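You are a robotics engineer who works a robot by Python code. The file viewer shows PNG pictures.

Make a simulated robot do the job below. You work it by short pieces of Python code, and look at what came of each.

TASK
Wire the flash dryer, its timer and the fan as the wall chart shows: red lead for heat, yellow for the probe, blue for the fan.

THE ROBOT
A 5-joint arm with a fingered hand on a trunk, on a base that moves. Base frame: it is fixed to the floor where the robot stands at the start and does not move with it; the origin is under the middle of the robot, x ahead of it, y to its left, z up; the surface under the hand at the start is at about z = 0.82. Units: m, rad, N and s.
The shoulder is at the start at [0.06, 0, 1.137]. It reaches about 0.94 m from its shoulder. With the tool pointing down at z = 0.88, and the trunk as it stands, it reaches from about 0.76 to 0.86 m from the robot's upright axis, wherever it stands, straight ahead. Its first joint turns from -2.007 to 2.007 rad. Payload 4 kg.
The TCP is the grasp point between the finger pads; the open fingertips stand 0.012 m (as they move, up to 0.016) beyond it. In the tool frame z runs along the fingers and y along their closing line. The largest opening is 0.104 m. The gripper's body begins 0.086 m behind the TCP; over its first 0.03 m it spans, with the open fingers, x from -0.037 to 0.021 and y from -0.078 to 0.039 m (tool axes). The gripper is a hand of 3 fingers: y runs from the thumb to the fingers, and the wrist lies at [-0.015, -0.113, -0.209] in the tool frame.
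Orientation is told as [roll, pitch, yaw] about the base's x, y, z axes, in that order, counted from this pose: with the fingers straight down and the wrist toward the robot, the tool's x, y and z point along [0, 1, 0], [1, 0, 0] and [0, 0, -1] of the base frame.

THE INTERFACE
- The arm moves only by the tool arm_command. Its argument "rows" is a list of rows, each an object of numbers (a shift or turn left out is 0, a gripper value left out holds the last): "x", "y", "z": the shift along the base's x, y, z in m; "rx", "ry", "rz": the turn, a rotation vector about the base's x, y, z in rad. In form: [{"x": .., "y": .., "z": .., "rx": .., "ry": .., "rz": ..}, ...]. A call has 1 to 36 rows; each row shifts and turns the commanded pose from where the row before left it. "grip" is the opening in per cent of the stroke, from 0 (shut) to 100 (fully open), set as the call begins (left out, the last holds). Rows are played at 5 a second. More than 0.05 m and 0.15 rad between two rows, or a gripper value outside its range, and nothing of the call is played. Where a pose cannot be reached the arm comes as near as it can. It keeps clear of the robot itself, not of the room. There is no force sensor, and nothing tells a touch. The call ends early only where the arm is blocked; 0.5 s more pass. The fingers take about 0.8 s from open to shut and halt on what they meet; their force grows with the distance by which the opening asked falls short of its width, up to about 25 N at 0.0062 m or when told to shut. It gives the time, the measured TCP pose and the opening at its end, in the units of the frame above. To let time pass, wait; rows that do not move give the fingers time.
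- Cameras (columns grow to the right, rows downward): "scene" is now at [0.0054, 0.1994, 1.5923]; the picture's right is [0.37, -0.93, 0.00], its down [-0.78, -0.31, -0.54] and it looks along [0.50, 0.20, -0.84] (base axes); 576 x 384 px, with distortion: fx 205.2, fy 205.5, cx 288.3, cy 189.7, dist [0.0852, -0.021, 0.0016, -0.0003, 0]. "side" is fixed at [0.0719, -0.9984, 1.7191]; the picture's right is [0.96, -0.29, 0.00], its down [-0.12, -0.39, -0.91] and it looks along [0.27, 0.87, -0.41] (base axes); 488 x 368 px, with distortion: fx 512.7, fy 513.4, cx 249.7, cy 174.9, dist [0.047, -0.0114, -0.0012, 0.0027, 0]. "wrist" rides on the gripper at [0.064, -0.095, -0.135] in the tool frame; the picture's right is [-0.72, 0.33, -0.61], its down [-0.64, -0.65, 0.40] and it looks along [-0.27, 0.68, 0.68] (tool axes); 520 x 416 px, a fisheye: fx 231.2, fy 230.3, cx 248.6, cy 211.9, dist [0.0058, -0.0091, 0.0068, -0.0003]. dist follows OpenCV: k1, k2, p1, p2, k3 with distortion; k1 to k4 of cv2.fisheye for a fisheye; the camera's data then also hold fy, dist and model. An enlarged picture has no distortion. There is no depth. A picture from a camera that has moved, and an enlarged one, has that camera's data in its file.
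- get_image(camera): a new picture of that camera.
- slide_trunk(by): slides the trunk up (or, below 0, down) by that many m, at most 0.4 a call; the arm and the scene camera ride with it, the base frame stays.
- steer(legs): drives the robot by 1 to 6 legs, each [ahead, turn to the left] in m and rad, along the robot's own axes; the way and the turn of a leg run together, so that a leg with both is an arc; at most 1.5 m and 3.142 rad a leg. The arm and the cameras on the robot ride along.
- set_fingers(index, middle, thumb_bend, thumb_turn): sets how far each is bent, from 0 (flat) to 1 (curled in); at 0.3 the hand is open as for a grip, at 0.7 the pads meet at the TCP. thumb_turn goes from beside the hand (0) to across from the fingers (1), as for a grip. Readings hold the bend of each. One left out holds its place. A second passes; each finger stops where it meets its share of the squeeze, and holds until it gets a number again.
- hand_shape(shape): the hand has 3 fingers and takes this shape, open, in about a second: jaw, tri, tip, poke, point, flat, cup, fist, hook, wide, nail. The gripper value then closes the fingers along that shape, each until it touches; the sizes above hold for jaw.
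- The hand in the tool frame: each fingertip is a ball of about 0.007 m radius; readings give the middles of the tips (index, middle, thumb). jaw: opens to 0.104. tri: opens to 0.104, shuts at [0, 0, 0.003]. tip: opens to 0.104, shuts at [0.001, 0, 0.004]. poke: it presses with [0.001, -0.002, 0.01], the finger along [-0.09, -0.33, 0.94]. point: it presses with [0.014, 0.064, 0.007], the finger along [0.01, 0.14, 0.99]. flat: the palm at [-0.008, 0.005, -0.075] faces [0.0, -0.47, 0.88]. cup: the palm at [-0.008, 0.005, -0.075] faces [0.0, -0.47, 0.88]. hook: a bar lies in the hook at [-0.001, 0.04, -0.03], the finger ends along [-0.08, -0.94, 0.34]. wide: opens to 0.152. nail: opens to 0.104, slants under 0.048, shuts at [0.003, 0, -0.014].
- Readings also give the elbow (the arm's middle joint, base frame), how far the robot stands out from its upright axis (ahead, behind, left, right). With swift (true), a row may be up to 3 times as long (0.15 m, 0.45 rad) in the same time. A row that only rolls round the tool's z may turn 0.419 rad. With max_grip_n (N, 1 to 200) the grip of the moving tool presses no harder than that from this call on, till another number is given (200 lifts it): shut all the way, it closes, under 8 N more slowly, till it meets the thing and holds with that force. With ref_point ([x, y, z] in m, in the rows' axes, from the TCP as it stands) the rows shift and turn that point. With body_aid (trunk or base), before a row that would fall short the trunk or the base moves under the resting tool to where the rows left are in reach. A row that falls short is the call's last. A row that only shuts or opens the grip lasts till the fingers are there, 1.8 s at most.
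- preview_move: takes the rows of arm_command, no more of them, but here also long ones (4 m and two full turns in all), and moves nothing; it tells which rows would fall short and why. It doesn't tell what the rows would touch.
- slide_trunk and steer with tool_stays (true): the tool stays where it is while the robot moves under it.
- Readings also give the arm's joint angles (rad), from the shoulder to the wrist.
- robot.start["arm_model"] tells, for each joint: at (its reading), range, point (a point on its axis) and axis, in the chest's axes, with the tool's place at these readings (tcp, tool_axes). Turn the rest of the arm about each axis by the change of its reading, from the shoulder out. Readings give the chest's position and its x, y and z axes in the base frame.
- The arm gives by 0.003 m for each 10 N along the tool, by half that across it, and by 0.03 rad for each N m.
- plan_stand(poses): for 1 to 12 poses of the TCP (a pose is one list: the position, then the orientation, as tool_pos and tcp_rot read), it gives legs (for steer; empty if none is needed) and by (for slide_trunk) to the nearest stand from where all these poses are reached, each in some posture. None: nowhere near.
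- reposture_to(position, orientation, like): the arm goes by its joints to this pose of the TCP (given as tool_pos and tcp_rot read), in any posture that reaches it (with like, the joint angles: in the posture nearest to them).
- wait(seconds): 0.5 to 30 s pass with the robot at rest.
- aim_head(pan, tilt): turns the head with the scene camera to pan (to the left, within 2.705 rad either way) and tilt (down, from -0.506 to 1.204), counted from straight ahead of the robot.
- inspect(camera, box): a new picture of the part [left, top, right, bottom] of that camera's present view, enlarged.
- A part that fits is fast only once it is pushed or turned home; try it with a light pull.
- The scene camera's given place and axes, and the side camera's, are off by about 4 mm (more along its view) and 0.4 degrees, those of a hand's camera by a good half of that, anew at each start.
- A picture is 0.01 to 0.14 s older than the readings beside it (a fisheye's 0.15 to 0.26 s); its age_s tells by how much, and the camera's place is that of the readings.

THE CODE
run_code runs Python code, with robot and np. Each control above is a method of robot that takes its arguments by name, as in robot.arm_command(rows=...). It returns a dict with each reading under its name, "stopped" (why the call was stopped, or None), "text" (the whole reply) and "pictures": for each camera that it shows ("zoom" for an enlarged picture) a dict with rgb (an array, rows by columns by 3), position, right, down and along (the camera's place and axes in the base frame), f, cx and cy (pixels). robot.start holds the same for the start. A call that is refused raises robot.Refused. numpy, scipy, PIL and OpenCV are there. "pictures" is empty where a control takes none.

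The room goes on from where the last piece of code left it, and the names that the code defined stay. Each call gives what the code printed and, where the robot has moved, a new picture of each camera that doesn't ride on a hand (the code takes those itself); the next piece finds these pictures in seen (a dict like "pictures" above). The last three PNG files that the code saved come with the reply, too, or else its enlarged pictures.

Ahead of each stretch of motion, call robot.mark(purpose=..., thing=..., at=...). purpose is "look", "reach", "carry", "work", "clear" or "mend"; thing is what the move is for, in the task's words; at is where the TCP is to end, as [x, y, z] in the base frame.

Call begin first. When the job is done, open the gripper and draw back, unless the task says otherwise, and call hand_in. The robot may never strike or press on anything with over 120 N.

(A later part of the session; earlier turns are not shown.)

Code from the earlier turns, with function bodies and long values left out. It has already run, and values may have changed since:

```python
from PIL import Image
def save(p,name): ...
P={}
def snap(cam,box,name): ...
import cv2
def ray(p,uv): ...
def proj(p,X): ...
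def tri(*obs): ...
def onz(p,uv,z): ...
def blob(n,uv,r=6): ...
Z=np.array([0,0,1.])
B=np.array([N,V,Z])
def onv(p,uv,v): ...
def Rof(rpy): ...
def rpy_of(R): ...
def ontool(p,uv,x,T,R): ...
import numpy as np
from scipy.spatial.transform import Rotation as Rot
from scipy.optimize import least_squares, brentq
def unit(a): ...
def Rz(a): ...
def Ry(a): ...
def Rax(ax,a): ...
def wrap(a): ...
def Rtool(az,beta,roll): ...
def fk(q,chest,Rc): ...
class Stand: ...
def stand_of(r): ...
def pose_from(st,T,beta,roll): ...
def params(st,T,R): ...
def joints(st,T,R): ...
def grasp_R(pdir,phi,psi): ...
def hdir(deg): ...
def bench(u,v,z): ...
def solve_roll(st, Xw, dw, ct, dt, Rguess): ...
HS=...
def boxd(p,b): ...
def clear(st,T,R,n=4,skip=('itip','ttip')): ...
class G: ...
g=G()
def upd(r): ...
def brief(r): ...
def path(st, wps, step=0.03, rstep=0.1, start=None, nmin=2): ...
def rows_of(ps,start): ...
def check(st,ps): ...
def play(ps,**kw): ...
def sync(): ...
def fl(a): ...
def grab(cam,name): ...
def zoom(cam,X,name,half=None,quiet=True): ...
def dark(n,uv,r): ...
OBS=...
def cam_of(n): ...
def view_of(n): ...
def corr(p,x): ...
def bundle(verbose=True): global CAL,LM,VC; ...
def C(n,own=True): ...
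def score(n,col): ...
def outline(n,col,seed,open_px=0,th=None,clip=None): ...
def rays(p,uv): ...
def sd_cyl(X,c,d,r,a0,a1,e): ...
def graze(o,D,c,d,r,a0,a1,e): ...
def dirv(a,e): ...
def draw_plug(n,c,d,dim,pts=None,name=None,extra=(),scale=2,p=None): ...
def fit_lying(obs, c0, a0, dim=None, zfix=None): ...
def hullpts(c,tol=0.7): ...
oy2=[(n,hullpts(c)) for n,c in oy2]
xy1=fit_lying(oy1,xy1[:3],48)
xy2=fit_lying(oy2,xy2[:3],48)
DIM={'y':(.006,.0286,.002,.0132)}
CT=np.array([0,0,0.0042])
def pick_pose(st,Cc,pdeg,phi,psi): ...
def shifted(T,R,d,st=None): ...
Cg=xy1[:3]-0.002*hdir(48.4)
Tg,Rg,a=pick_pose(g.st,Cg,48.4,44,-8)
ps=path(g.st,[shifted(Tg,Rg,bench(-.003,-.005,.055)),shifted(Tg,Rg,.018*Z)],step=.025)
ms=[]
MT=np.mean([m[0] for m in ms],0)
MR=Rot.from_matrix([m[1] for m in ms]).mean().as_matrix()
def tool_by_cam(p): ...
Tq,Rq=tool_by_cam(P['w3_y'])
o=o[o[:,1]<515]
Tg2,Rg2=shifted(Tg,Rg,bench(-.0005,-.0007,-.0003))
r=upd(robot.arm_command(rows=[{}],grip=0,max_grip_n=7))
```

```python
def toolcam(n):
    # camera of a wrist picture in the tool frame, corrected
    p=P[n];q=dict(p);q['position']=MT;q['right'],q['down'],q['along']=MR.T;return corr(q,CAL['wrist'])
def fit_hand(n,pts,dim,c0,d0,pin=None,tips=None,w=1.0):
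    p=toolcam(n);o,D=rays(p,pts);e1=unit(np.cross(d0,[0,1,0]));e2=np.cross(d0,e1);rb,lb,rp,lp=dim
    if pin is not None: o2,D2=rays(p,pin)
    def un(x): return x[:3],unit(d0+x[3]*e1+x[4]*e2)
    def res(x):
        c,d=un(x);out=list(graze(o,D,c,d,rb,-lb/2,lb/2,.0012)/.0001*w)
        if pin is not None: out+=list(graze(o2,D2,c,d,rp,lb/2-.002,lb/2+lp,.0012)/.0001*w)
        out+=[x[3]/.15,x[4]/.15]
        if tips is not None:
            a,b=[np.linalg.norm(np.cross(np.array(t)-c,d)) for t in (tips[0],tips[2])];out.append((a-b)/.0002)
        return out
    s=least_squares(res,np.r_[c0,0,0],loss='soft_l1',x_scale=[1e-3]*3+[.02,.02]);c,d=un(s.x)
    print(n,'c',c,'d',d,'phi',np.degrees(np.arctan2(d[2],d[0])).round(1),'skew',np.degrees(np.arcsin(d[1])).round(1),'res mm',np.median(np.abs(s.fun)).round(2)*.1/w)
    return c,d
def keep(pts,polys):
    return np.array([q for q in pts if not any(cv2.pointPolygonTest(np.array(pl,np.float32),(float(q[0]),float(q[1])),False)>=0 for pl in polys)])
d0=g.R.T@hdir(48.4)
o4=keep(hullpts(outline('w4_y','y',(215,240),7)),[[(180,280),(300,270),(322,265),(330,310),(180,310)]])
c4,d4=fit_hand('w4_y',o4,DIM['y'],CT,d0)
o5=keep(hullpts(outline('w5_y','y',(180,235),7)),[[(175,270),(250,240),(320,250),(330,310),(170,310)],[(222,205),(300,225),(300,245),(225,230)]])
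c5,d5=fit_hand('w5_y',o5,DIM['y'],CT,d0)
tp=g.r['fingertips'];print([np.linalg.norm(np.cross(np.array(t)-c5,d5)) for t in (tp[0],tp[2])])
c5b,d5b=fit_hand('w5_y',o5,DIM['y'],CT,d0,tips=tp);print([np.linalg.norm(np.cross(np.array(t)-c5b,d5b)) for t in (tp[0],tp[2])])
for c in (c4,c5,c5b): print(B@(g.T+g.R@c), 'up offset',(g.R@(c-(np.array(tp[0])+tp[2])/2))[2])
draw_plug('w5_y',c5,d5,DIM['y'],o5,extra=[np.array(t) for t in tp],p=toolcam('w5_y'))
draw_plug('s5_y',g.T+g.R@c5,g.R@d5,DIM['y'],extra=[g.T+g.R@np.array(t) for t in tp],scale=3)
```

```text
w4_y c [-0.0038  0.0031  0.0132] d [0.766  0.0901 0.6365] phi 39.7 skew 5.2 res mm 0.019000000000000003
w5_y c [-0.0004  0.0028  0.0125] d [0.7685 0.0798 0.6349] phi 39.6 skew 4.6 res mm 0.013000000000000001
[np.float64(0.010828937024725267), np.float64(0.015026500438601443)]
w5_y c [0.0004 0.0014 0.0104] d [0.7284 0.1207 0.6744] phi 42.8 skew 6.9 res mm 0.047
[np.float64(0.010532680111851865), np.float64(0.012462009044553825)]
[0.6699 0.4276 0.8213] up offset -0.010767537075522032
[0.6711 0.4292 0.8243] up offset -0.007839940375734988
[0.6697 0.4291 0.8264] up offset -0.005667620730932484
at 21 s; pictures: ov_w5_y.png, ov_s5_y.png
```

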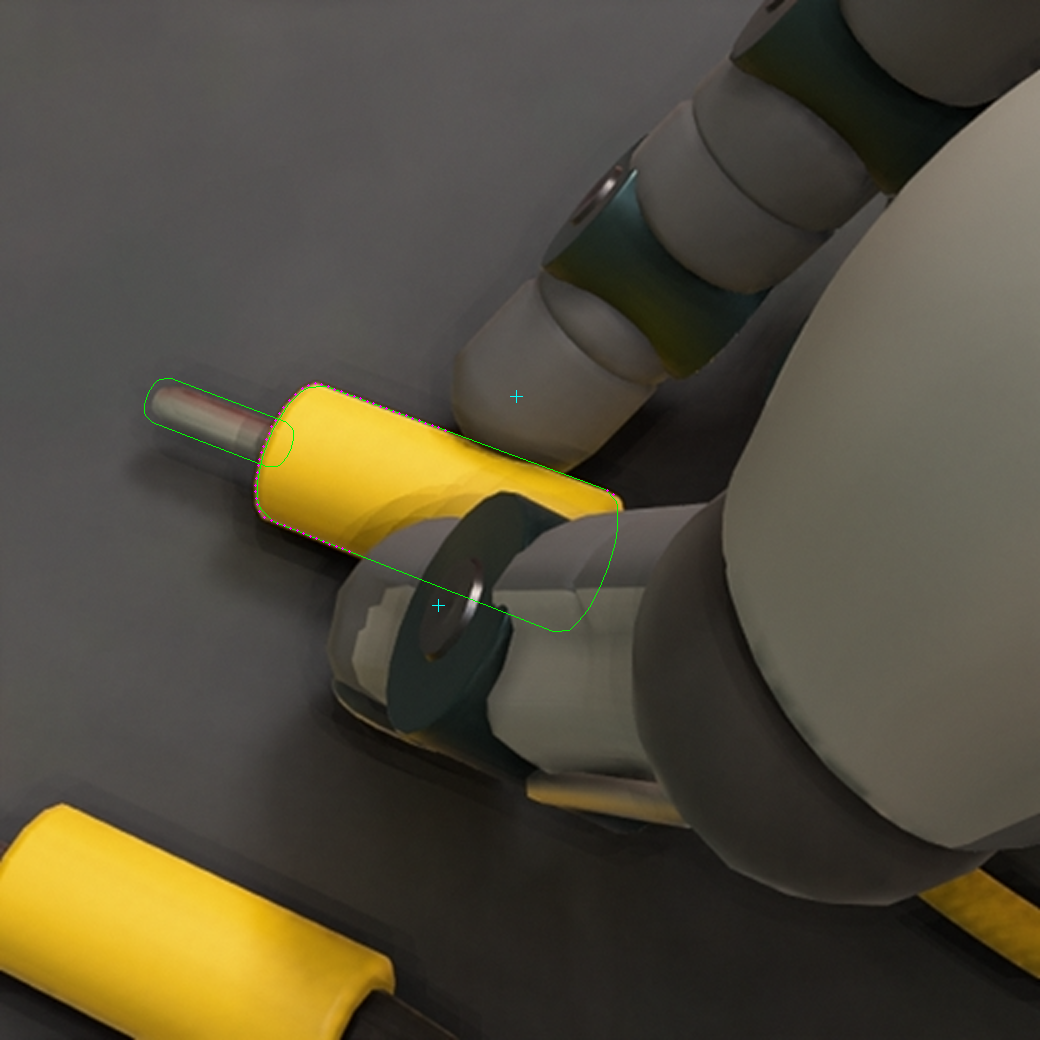

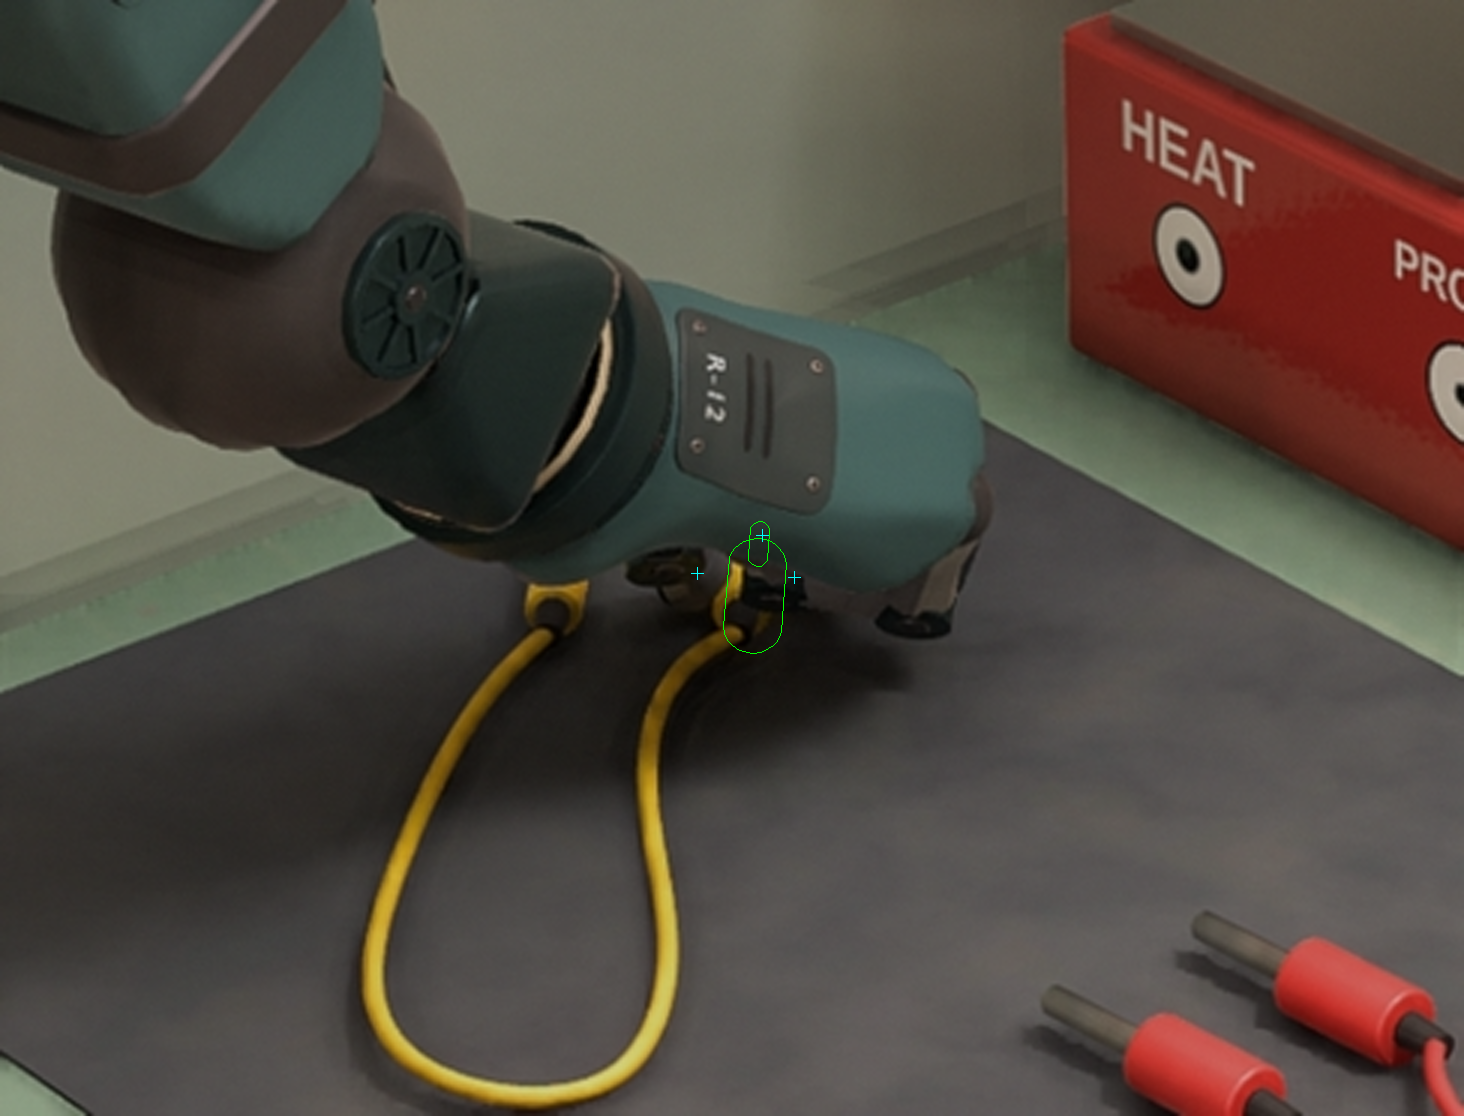

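```python
NN=hdir(0)
ss=np.array([B@LM[k] for k in ('dH','dP','tP','tF','tPed','tH','fF')]);print(np.degrees(np.polyfit(ss[:,1],ss[:,0],1)[0]))
ct,dt=np.array([.002,0,.006]),unit([0.728,0.11,0.674])
def ins_pose(sock,gap,ct,dt,dim,st=None,off=np.zeros(3),dw=None):
    # gap: distance of the pin's tip in front of the panel (below 0: inside)
    st=st or g.st;dw=NN if dw is None else dw
    tip=ct+dt*(dim[1]/2+dim[3]);phi=np.arctan2(dt[2],dt[0])
    return solve_roll(st,sock+off-gap*NN,dw,tip,dt,grasp_R(NN,phi,-.75))
for k in ('tP','dP'):
    T,R=ins_pose(LM[k],-.0132,ct,dt,DIM['y']);print(k,B@T,joints(g.st,T,R)[0],clear(g.st,T,R,5),'psi',np.degrees(np.arcsin(R[2,1])))
    print('cam',B@(T+R@MT))
Tp,Rp=ins_pose(LM['tP'],.022,ct,dt,DIM['y'])
w1=shifted(g.Tc,g.Rc,bench(0,-.002,.03))
Tm,Rm=ins_pose(LM['tP'],.05,ct,dt,DIM['y'],off=bench(0,.035,.02))
ps=path(g.st,[w1,(Tm,Rm),(Tp,Rp)],step=.018,rstep=.08);check(g.st,ps);print(np.array([B@p[0] for p in ps]))
```

```text
-0.0361505188784262
tP [0.7755 0.2234 0.8633] [0.7161 1.098  0.     1.2559 0.     0.1359 1.9068] [(0.0188, 'iDIP', 'timer'), (0.0249, 'mPIP', 'table'), (0.0296, 'tIP', 'timer'), (0.0301, 'iDIP', 'table'), (0.0304, 'iPIP', 'timer')] psi -39.65850447536763
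cam [0.7205 0.1991 1.0301]
dP [0.7754 0.343  0.863 ] [0.5515 1.1122 0.     1.2399 0.     0.135  2.1138] [(0.0189, 'iDIP', 'dryer'), (0.02, 'mPIP', 'table'), (0.0267, 'iDIP', 'table'), (0.0297, 'tIP', 'dryer'), (0.0305, 'iPIP', 'dryer')] psi -46.77765286304488
cam [0.7204 0.2981 1.0254]
22 rows; least clearance (0.0233, 'iDIP', 'table') joint margins [1.2356 1.1888 0.8322 1.6187 1.0368]
[[0.6645 0.4232 0.8434]
 [0.6645 0.4227 0.8544]
 [0.6645 0.4217 0.8635]
 [0.6646 0.4201 0.8663]
 [0.6651 0.4166 0.8687]
 [0.6659 0.4108 0.871 ]
 [0.6673 0.4025 0.8732]
 [0.6693 0.3919 0.8753]
 [0.672  0.379  0.8772]
 [0.6753 0.3643 0.8788]
 [0.6792 0.3484 0.8801]
 [0.6837 0.3318 0.8812]
 [0.6887 0.3152 0.882 ]
 [0.6941 0.2994 0.8826]
 [0.6996 0.2847 0.883 ]
 [0.7053 0.2718 0.8832]
 [0.711  0.2607 0.8833]
 [0.7169 0.2512 0.8819]
 [0.7235 0.2426 0.8774]
 [0.73   0.235  0.872 ]
 [0.7357 0.2285 0.8671]
 [0.7403 0.2234 0.8633]]
at 21 s; pictures: none, as the robot has not moved
```

```python
robot.mark(purpose='carry',thing='yellow plug to the timer PROBE socket',at=fl(ins_pose(LM['tP'],-.0132,ct,dt,DIM['y'])[0]))
play(ps,grip=0,max_grip_n=200)
zoom('wrist',g.T+.025*NN,'w6',half=50);zoom('side',g.T+.02*NN,'s6');zoom('scene',g.T,'c6')
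```

```text
t 25.6 stopped None | tcp(bench) [0.7403 0.2221 0.8634] w 0.0 tips [[0.0026, 0.0043, 0.0037], [-0.0095, -0.0026, -0.0592], [-0.0034, -0.0025, 0.0022]] bend [0.7, 1.0, 0.7, 1.0] q [0.719, 1.016, 0.0, 1.433, 0.0, 0.047, 1.902] chestz 1.1371
  off the aim: pos [-0.     -0.0012  0.0001] rot [0.0013 0.006  0.0003]
at 26 s; pictures: scene, side, w6.png, s6.png, c6.png
```

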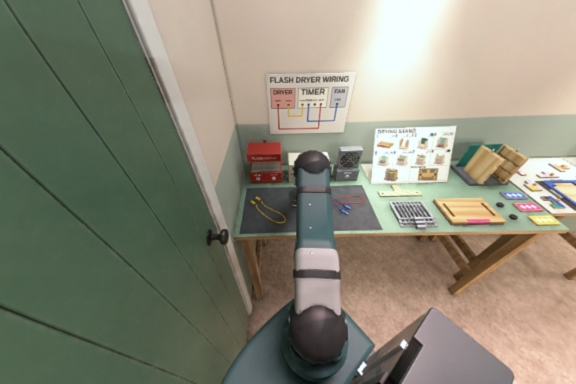

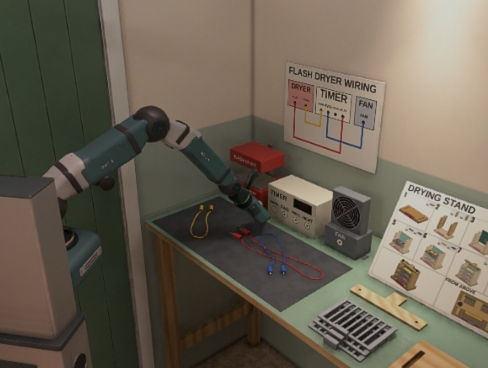

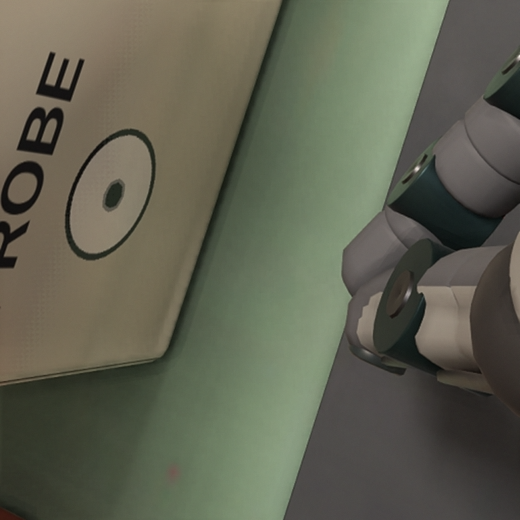

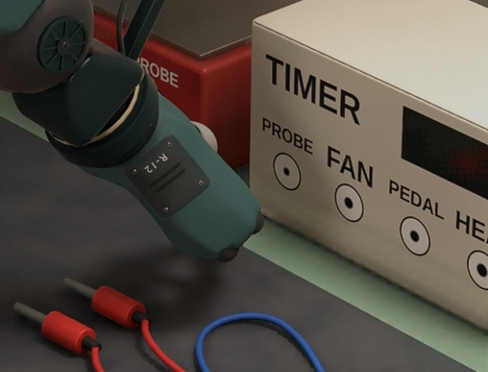

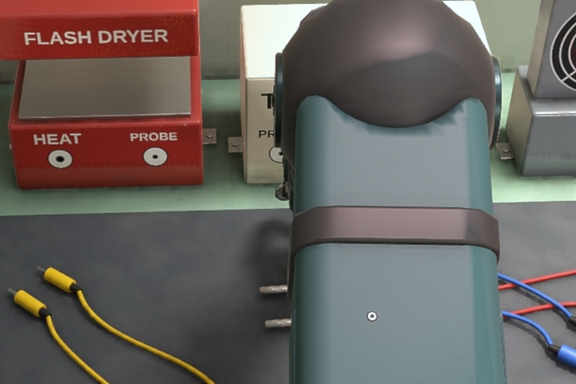

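```python
def crop(n,box,sc,name,gain=1.0,marks=()):
    im=P[n]['rgb'][box[1]:box[3],box[0]:box[2]].astype(float)
    im=np.clip(255*(im/255)**(1/gain),0,255).astype(np.uint8);im=cv2.resize(im,None,fx=sc,fy=sc,interpolation=cv2.INTER_CUBIC)
    for q in marks: cv2.drawMarker(im,(int((q[0]-box[0]+.5)*sc),int((q[1]-box[1]+.5)*sc)),(0,255,255),cv2.MARKER_CROSS,14,1)
    Image.fromarray(im).save(name+'.png')
tp5=tp;tp3=[[0.0003, 0.0165, 0.0038], [-0.0087, -0.0032, -0.047], [0.0005, -0.0179, 0.0028]]
Tq,Rq=tool_by_cam(P['w5_y']);print(B@Tq,B@tool_by_cam(P['w4_y'])[0])
crop('s5_y',(160,150,330,240),6,'k5',1.7,[proj(C('s5_y'),Tq+Rq@np.array(t)) for t in tp5]+[proj(C('s5_y'),xy1[:3]-.0143*hdir(48.4)),proj(C('s5_y'),xy2[:3]-.0143*hdir(48.4))])
Tq,Rq=tool_by_cam(P['w3_y'])
crop('s3_y',(160,130,330,220),6,'k3',1.7,[proj(C('s3_y'),Tq+Rq@np.array(t)) for t in tp3]+[proj(C('s3_y'),xy1[:3]-.0143*hdir(48.4)),proj(C('s3_y'),xy2[:3]-.0143*hdir(48.4))])
zoom('side',xy1[:3],'s7_y');zoom('scene',xy1[:3],'c7_y');zoom('wrist',xy1[:3],'w7_y')
crop('s7_y',(160,150,330,240),6,'k7',1.7,[proj(C('s7_y'),xy1[:3]-.0143*hdir(48.4)),proj(C('s7_y'),xy2[:3]-.0143*hdir(48.4))])
crop('s5_y',(160,150,330,240),6,'k5',1.7,[proj(C('s5_y'),tool_by_cam(P['w5_y'])[0]+tool_by_cam(P['w5_y'])[1]@np.array(t)) for t in tp5]+[proj(C('s5_y'),xy1[:3]-.0143*hdir(48.4)),proj(C('s5_y'),xy2[:3]-.0143*hdir(48.4))])
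```

```text
[0.6634 0.4228 0.8344] [0.6649 0.423  0.8348]
at 26 s; pictures: w7_y.png, k7.png, k5.png
```

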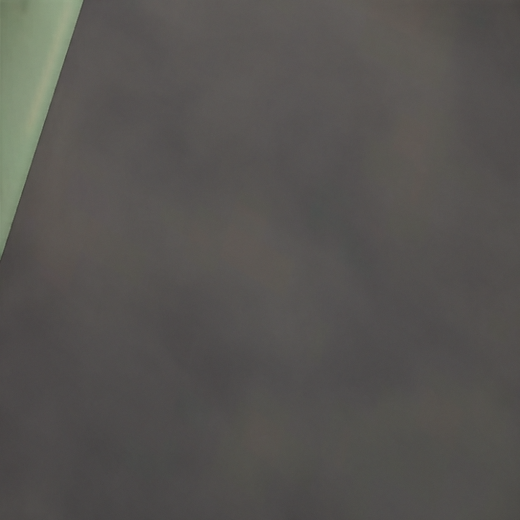

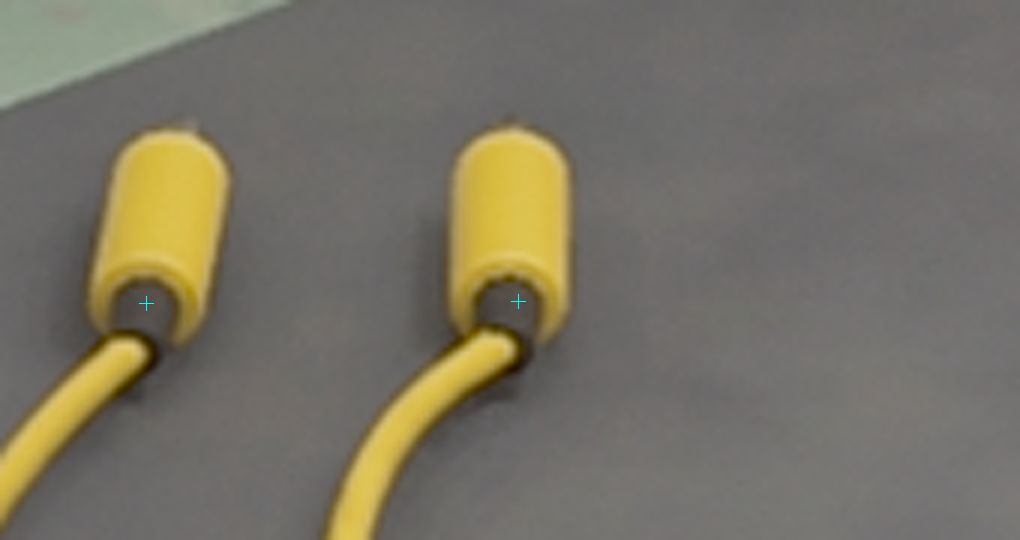

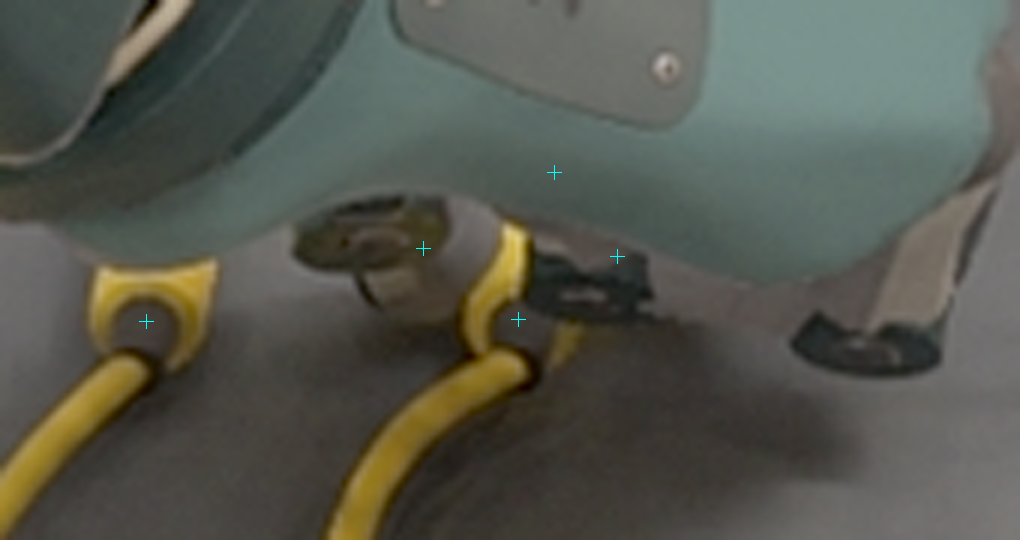

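View /workdir/runs/start0/k3.png

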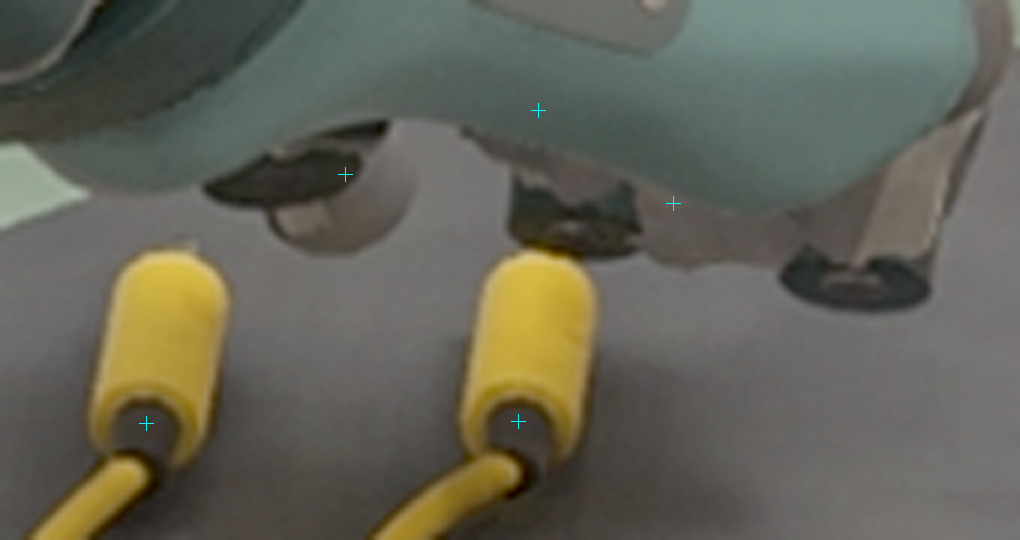

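```python
OBS.append(('tP','w6',dark('w6',(113,194),17),1.0));bundle()
ob=[('s7_y',hullpts(outline('s7_y','y',(245,185),5))),('c7_y',hullpts(outline('c7_y','y',tuple(proj(C('c7_y'),xy1[:3])),5)))]
x1=fit_lying(ob,xy1[:3],50,zfix=0.830)
ob=[('s7_y',hullpts(outline('s7_y','y',(187,185),5))),('c7_y',hullpts(outline('c7_y','y',tuple(proj(C('c7_y'),xy2[:3])),5)))]
x2=fit_lying(ob,xy2[:3],50,zfix=0.830)
for psi in (0,-2,-4):print(psi,pick_pose(g.st,x1[:3],52,44,psi)[2])
```

```text
rms 0.31950891865929026 max 1.1887301877567324 tool [-0.2207 -0.4114 -0.1095 -0.2752 -0.4874 -0.5252  0.0221 -0.1232]
wrist [ 0.0022  0.0014  0.0009 -0.0014  0.0017  0.0019] [0.0005 0.0007 0.0011 0.0025 0.0016 0.0014]
side [ 0.0007 -0.0014 -0.0052  0.0004 -0.0014  0.0007] [0.0031 0.0031 0.004  0.0018 0.0017 0.0021]
scene [-0.      0.0013 -0.0078 -0.0027  0.0008 -0.0018] [0.0031 0.0035 0.0022 0.0037 0.0032 0.0022]
dH [0.7956 0.4351 0.8609] [0.0008 0.0011 0.0012]
dP [0.7956 0.3451 0.8609] [0.0008 0.0009 0.0012]
fF [ 0.7955 -0.0755  0.8609] [0.0011 0.0009 0.0012]
mat [0.7608 0.4999 0.8218] [0.0009 0.0015 0.0015]
tF [0.7956 0.172  0.861 ] [0.0008 0.0007 0.0012]
tH [0.7956 0.0648 0.861 ] [0.0009 0.0007 0.0012]
tP [0.7956 0.225  0.8609] [0.0008 0.0007 0.0012]
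tPed [0.7956 0.118  0.861 ] [0.0009 0.0007 0.0012]
scene [-0.      0.     -0.     -0.0001  0.     -0.0001]
wrist [-0.0004  0.0001 -0.0001  0.0002 -0.0009 -0.0011]
wrist [ 0.0006 -0.0003  0.0001  0.0003  0.0011  0.0011]
wrist [ 0.0001  0.      0.0001 -0.0003  0.0006  0.0004]
wrist [-0.0001  0.0005 -0.0001 -0.0009 -0.0002 -0.0003]
fit [0.6673 0.4299 0.8298] [51.9205 -1.0685  0.0059  0.0276] med res mm 0.11164138074301871
fit [0.64   0.4543 0.8298] [48.1602 -1.1571  0.0059  0.0273] med res mm 0.10902171294074979
0 60.119433480536365
-2 59.11633392035529
-4 58.042590204105124
at 26 s; pictures: none, as the robot has not moved
```

```python
CT=np.array([0.0005,-.0005,0.0033])
Cg=x1[:3]-0.0015*hdir(52);Cg[2]=0.8290
Tg,Rg,a=pick_pose(g.st,Cg,52,44,-2);print(a,B@Tg)
Tpre,Rpre=shifted(Tg,Rg,.014*Z)
ps=path(g.st,[shifted(g.Tc,g.Rc,bench(-.025,.03,.015)),shifted(Tg,Rg,bench(.002,-.015,.045)),(Tpre,Rpre)],step=.028,rstep=.11);check(g.st,ps)
robot.mark(purpose='mend',thing='yellow lead, first plug (slipped out)',at=fl(Tg))
play(ps,grip=20,max_grip_n=5)
zoom('wrist',g.T,'w8_y',half=50)
Tq,Rq=tool_by_cam(P['w8_y']);print('cam',B@Tq)
draw_plug('w8_y',x1[:3],hdir(52),DIM['y'],extra=[Tq+Rq@np.array(t) for t in g.r['fingertips']])
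```

```text
59.02509494716474 [0.6655 0.4262 0.831 ]
18 rows; least clearance (0.0272, 'iDIP', 'table') joint margins [1.2452 1.2002 0.8063 1.5157 1.0992]
t 29.7 stopped None | tcp(bench) [0.666  0.426  0.8442] w 0.0215 tips [[-0.0006, 0.0182, 0.0043], [-0.0088, -0.0044, -0.0465], [0.0005, -0.0181, 0.0033]] bend [0.61, 0.93, 0.62, 1.0] q [0.435, 0.986, 0.0, 1.71, 0.0, -0.487, 1.045] chestz 1.1372
  off the aim: pos [ 0.0004 -0.0002 -0.0008] rot [-0.0001  0.0036 -0.0033]
cam [0.6645 0.4269 0.8445]
at 30 s; pictures: scene, side, w8_y.png, ov_w8_y.png
```

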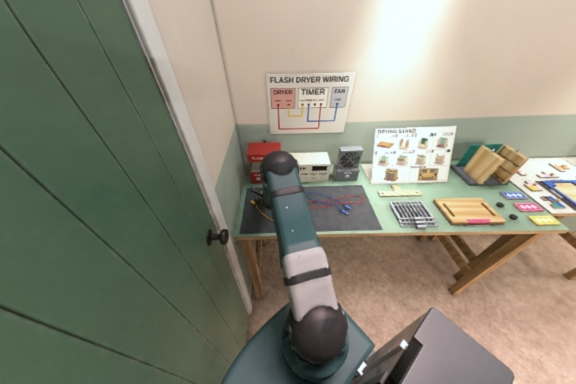

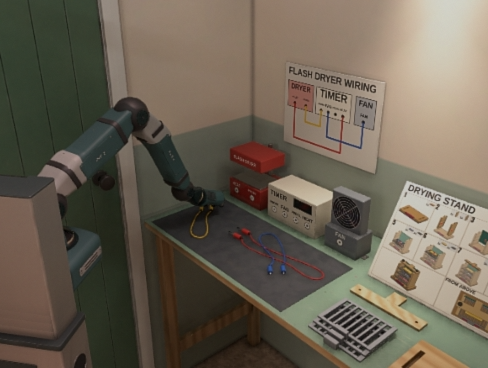

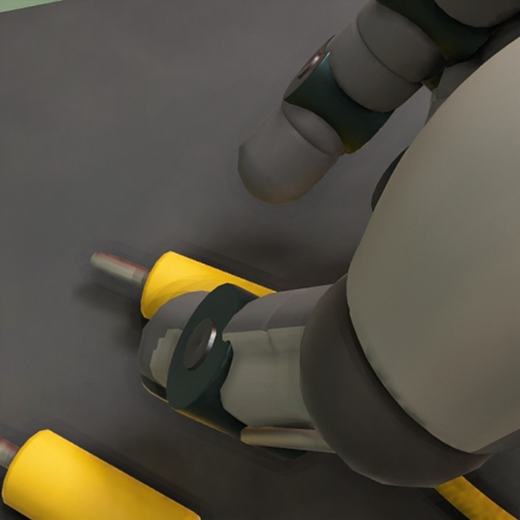

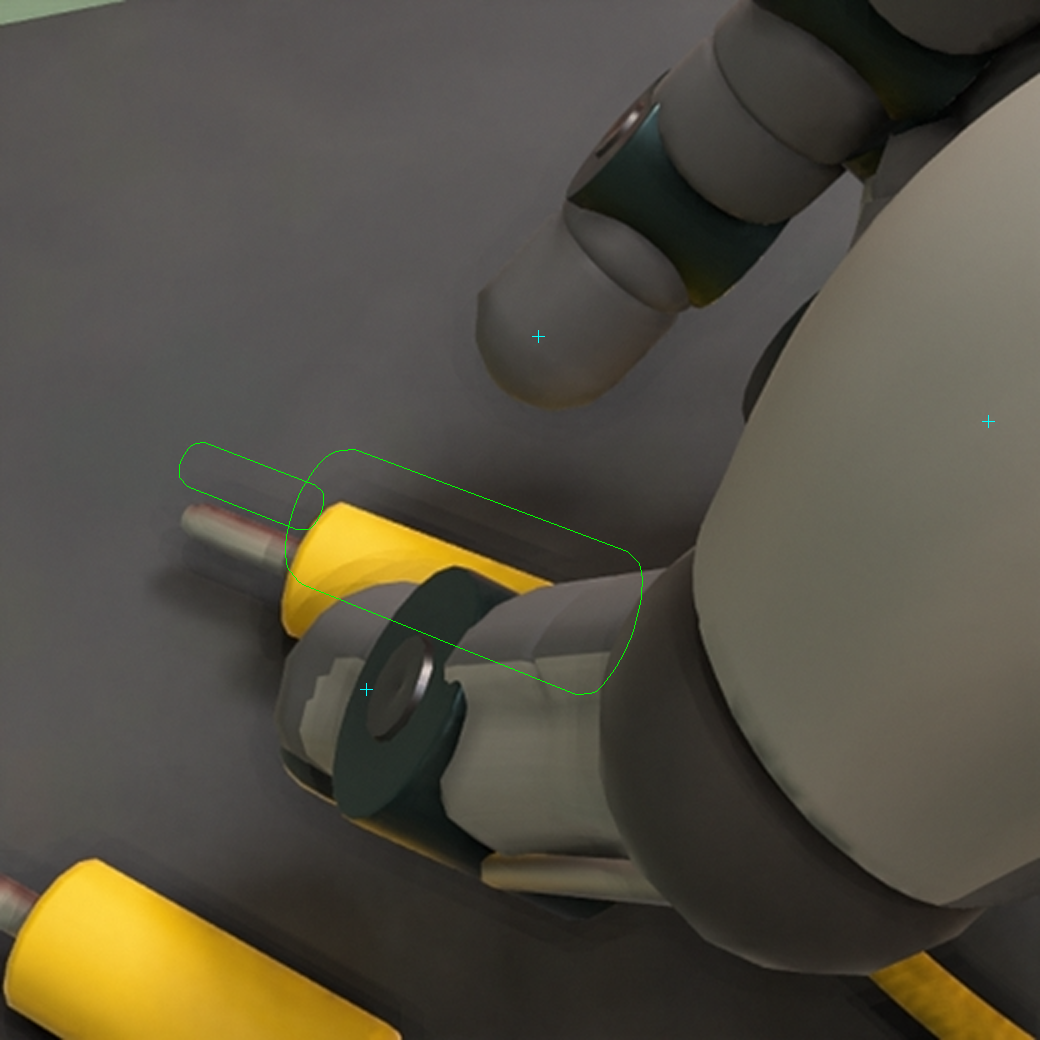

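```python
zoom('wrist',g.T+bench(-.01,.015,-.015),'w8b',half=55);zoom('side',g.T,'s8')
for n in ('w8_y','w8b'): print(n,B@P[n]['position'],B@P[n]['along'],P[n]['age_s'])
def inb(o,m=4): return o[(o[:,0]>m)&(o[:,1]>m)&(o[:,0]<519-m)&(o[:,1]<519-m)]
Y2={}
for n,op in (('w1_y',7),('w2_y',7),('w3_y',9),('w4_y',9),('w5_y',9),('w8_y',9),('w8b',9)):
    sd=proj(C(n),x2[:3]+.004*hdir(48));sd=np.clip(sd,8,510)
    Y2[n]=inb(hullpts(outline(n,'y',sd,op)));print(n,end=' ');fit_lying([(n,Y2[n])],x2[:3],48.4,zfix=.830)
draw_plug('w8b',x2[:3],hdir(48.4),DIM['y'],Y2['w8b'])
Tq,Rq=tool_by_cam(P['w8b'])
u,v=proj(C('s8'),g.T).astype(int)
crop('s8',(u-90,v-30,u+80,v+60),6,'k8',1.7,[proj(C('s8'),g.T+g.R@np.array(t)) for t in g.r['fingertips']]+[proj(C('s8'),x1[:3]-.0143*hdir(52)),proj(C('s8'),x2[:3]-.0143*hdir(48.4))])
```

```text
w8_y [0.5641 0.4314 0.9904] [ 0.7067 -0.102  -0.7001] 0.246
w8b [0.5641 0.4314 0.9904] [ 0.7067 -0.102  -0.7001] 0.246
w1_y fit [0.6384 0.4528 0.83  ] [48.312   0.1072  0.0059  0.0286] med res mm 0.02940177857951832
w2_y fit [0.639  0.4535 0.83  ] [48.2908  0.6426  0.006   0.0285] med res mm 0.018340563837043397
w3_y fit [0.6379 0.4537 0.83  ] [48.4867  0.7612  0.0058  0.0282] med res mm 0.02468254407205113
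w4_y fit [0.6373 0.4522 0.83  ] [48.0324  0.6973  0.0057  0.0277] med res mm 0.023537652642442383
w5_y fit [0.6373 0.4539 0.83  ] [48.1595  0.3066  0.0058  0.0285] med res mm 0.025573890585759526
w8_y fit [0.6351 0.4544 0.83  ] [48.1804  0.4521  0.0057  0.0282] med res mm 0.027574265853758974
w8b fit [0.6353 0.4545 0.83  ] [48.3915  0.9292  0.0057  0.0279] med res mm 0.021912585600253852
at 30 s; pictures: s8.png, ov_w8b.png, k8.png
```

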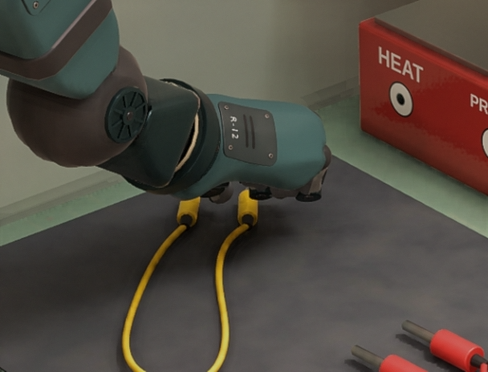

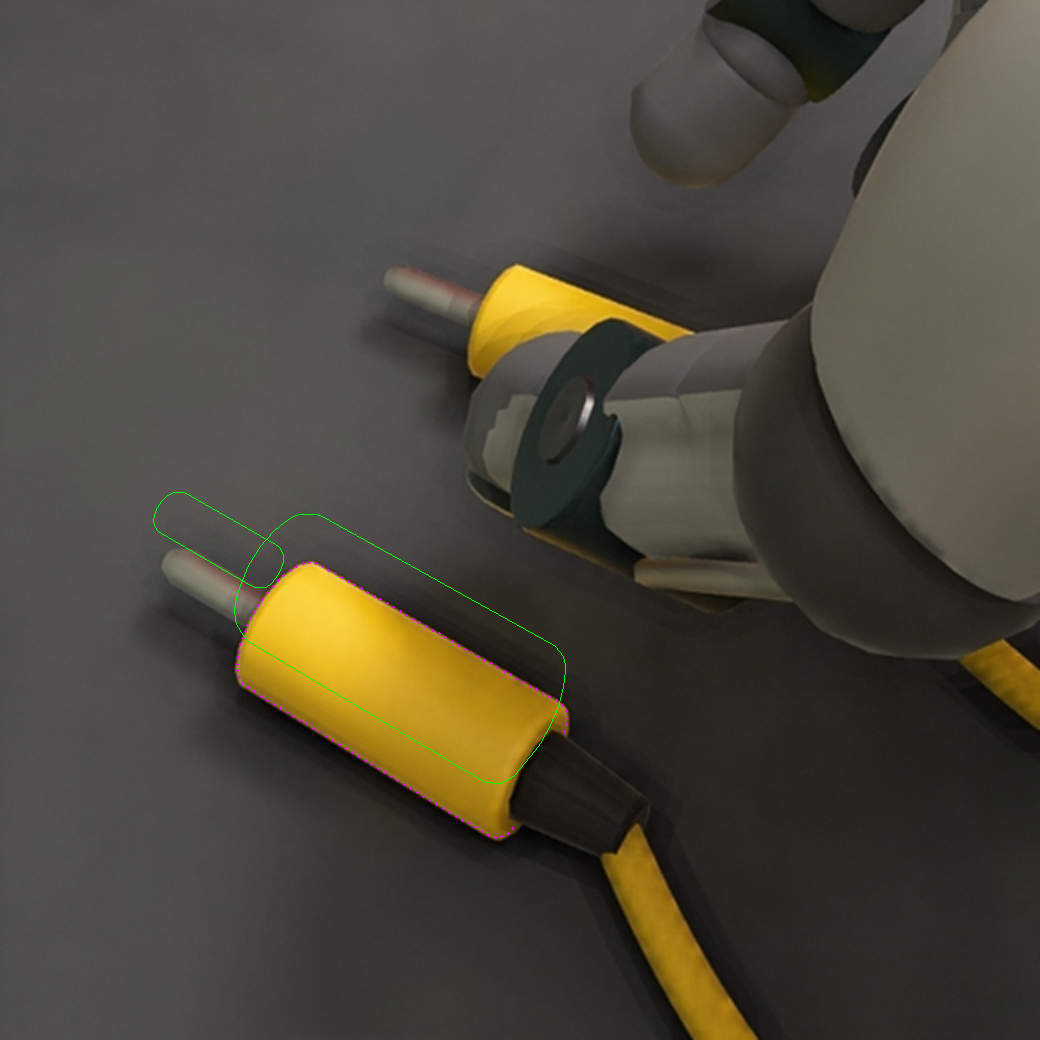

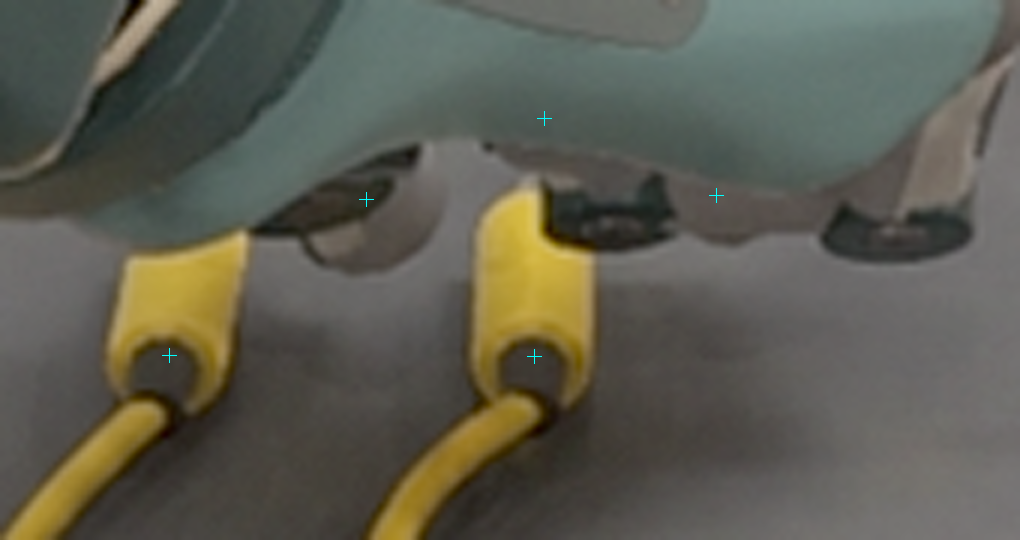

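```python
brief(upd(robot.wait(seconds=0.5)))
zoom('wrist',g.T+bench(-.01,.015,-.015),'w9',half=55)
n='w9';print(B@P[n]['position'],B@P[n]['along'])
Y2[n]=inb(hullpts(outline(n,'y',proj(C(n),x2[:3]),9)));fit_lying([(n,Y2[n])],x2[:3],48.4,zfix=.830)
draw_plug(n,x2[:3],hdir(48.4),DIM['y'],Y2[n])
```

```text
t 30.2 stopped None | tcp(bench) [0.6659 0.4257 0.8443] w 0.0215 tips [[-0.0006, 0.0182, 0.0043], [-0.0088, -0.0044, -0.0465], [0.0005, -0.0181, 0.0033]] bend [0.61, 0.93, 0.62, 1.0] q [0.435, 0.986, 0.0, 1.712, 0.0, -0.487, 1.045] chestz 1.1371
[0.564  0.4312 0.9905] [ 0.7067 -0.1023 -0.7002]
fit [0.6373 0.4538 0.83  ] [48.3564  1.0504  0.0058  0.0283] med res mm 0.020580219036022904
at 30 s; pictures: scene, side, w9.png, ov_w9.png
```

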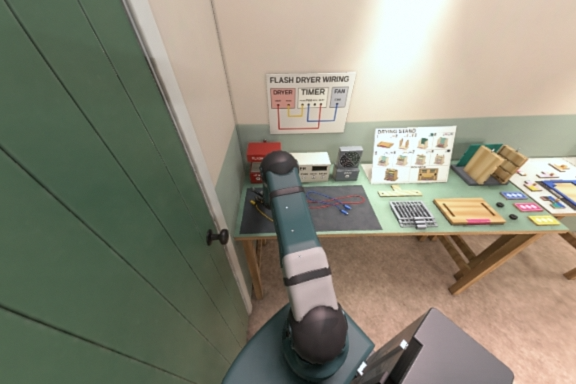

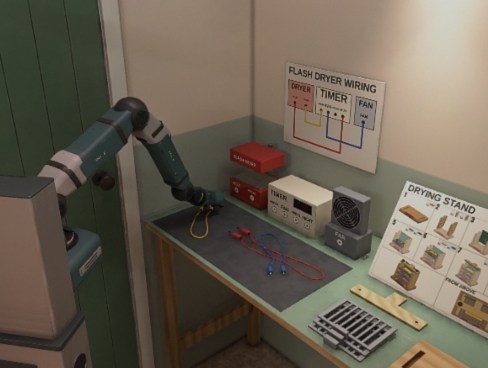

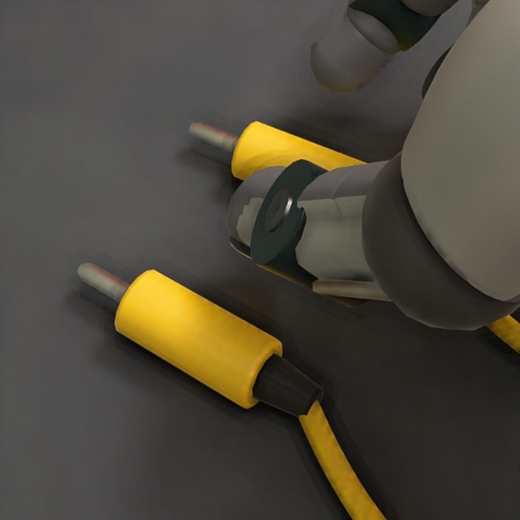

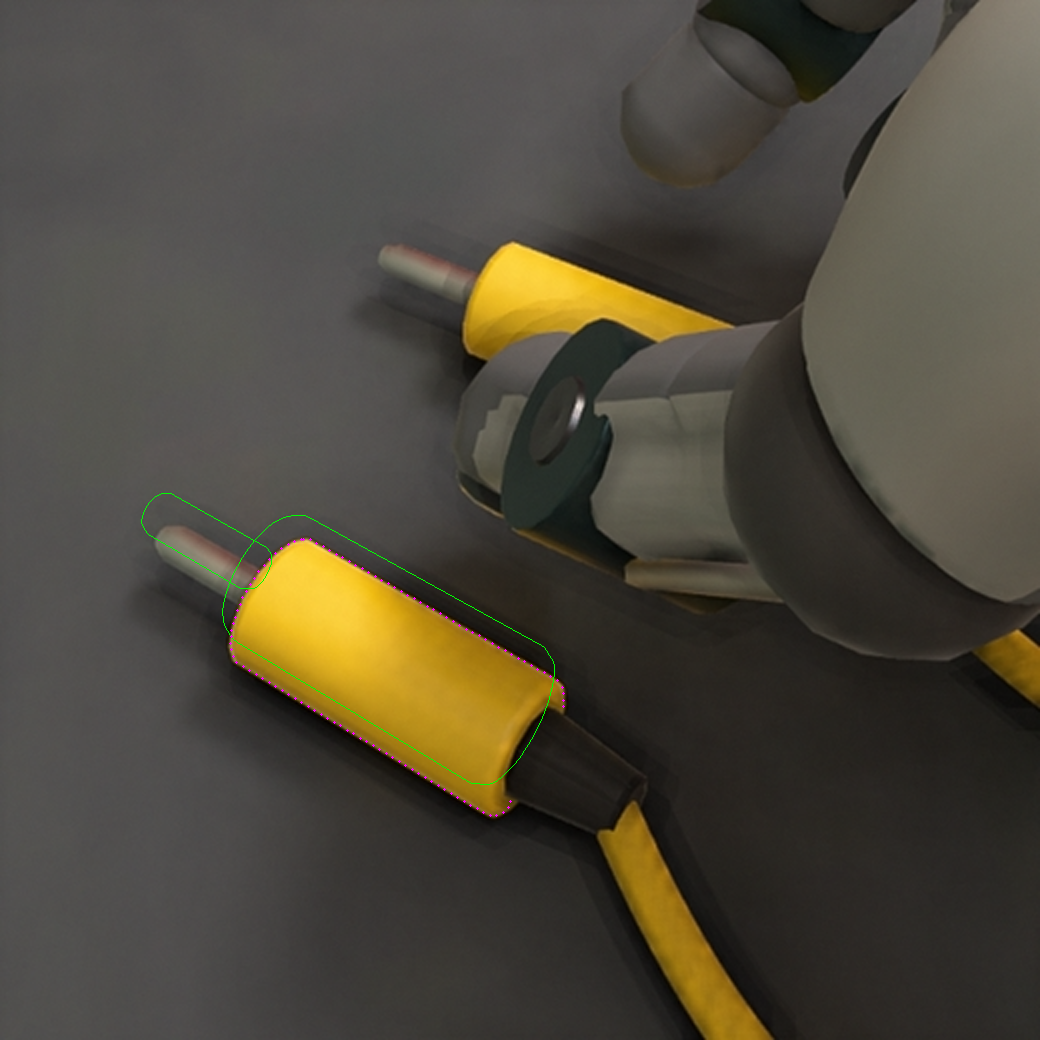

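```python
xx=fit_lying([('w9',Y2['w9'])],x2[:3],48.4,zfix=.8278)
o=keep(hullpts(outline('w9','y',(262,140),7)),[[(243,172),(300,155),(370,155),(370,200),(243,200)]])
x1b=fit_lying([('w9',o)],x1[:3],52,dim=(xx[5],xx[6]),zfix=.8278)
def play(ps,settle=1,**kw):
    ps=list(ps)+[ps[-1]]*settle
    for i in range(0,len(ps),36):
        part=ps[i:i+36];r=upd(robot.arm_command(rows=rows_of(part,(g.Tc,g.Rc)),**kw));g.Tc,g.Rc=part[-1]
        brief(r);print('  off the aim: pos',B@(g.T-g.Tc),'rot',B@Rot.from_matrix(g.R@g.Rc.T).as_rotvec())
        if r['stopped']: print(r['text']);break
    return r
Cg=x1b[:3]-0.0015*hdir(52);Cg[2]=0.8283
Tg,Rg,a=pick_pose(g.st,Cg,52,44,-2);print(a,B@Tg)
play(path(g.st,[(Tg,Rg)],step=.006))
zoom('wrist',g.T+bench(-.01,.015,-.005),'w10',half=55)
```

```text
fit [0.6383 0.4541 0.8278] [48.3609  1.0683  0.0059  0.0287] med res mm 0.02074338524956417
fit [0.6659 0.4299 0.8278] [52.3194  1.0777  0.0059  0.0287] med res mm 0.022111396894438327
59.050609887454506 [0.6641 0.4262 0.8303]
t 31.2 stopped None | tcp(bench) [0.6646 0.425  0.8326] w 0.0222 tips [[0.0004, 0.0167, 0.0036], [-0.0088, -0.0044, -0.0465], [0.0005, -0.0181, 0.0033]] bend [0.62, 0.93, 0.62, 1.0] q [0.436, 1.018, 0.0, 1.698, 0.0, -0.51, 1.045] chestz 1.1373
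  off the aim: pos [ 0.0004 -0.0011  0.0023] rot [ 0.0039 -0.0034 -0.0019]
at 31 s; pictures: scene, side, w10.png
```

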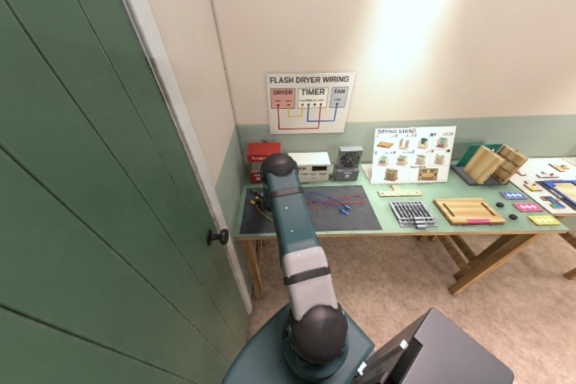

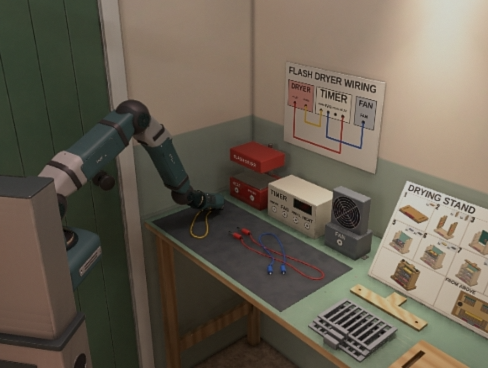

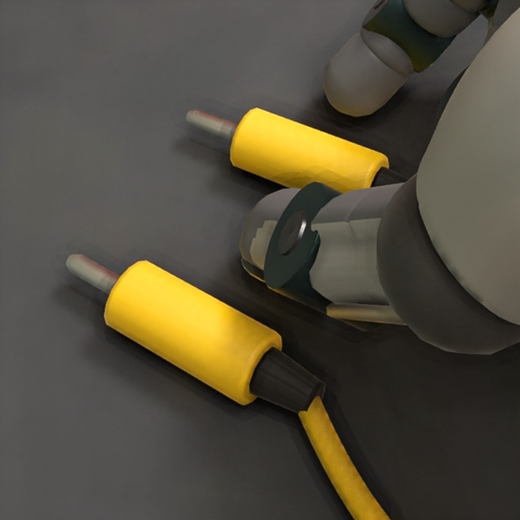

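```python
print('fk',B@fk(g.r['joint angles'],g.st.c,Rz(g.st.h))[0],'cam',B@tool_by_cam(P['w10'])[0])
Y2['w10']=inb(hullpts(outline('w10','y',(185,330),9)));fit_lying([('w10',Y2['w10'])],x2[:3],48.4,zfix=.8278)
r=upd(robot.arm_command(rows=[{}],grip=0,max_grip_n=5));brief(r)
zoom('wrist',g.T,'w11',half=50)
robot.mark(purpose='carry',thing='yellow plug to the timer PROBE socket',at=fl(ins_pose(LM['tP'],-.0132,ct,dt,DIM['y'])[0]))
play([shifted(g.Tc,g.Rc,h*Z) for h in (.004,.011,.019,.026,.03)])
zoom('wrist',g.T,'w12',half=50);zoom('side',g.T,'s12')
```

```text
fk [0.6656 0.4249 0.8329] cam [0.6641 0.4255 0.8329]
fit [0.6383 0.4536 0.8278] [48.3641  0.9754  0.0059  0.0286] med res mm 0.025791155767014896
t 31.9 stopped None | tcp(bench) [0.6663 0.424  0.8344] w 0.0054 tips [[0.0, 0.0141, 0.0054], [-0.0088, -0.0044, -0.0465], [0.0, -0.0123, 0.0034]] bend [0.62, 0.93, 0.67, 1.0] q [0.438, 1.016, 0.0, 1.698, 0.0, -0.513, 1.044] chestz 1.1369
t 33.4 stopped None | tcp(bench) [0.6645 0.4234 0.8617] w 0.0032 tips [[0.0016, 0.0088, 0.0052], [-0.0083, -0.0038, -0.0532], [0.0, -0.0123, 0.0034]] bend [0.66, 0.97, 0.68, 1.0] q [0.436, 0.942, 0.0, 1.738, 0.0, -0.471, 1.044] chestz 1.1369
  off the aim: pos [ 0.0004 -0.0028  0.0014] rot [-0.0013  0.0011 -0.0035]
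at 33 s; pictures: scene, side, w11.png, w12.png, s12.png
```

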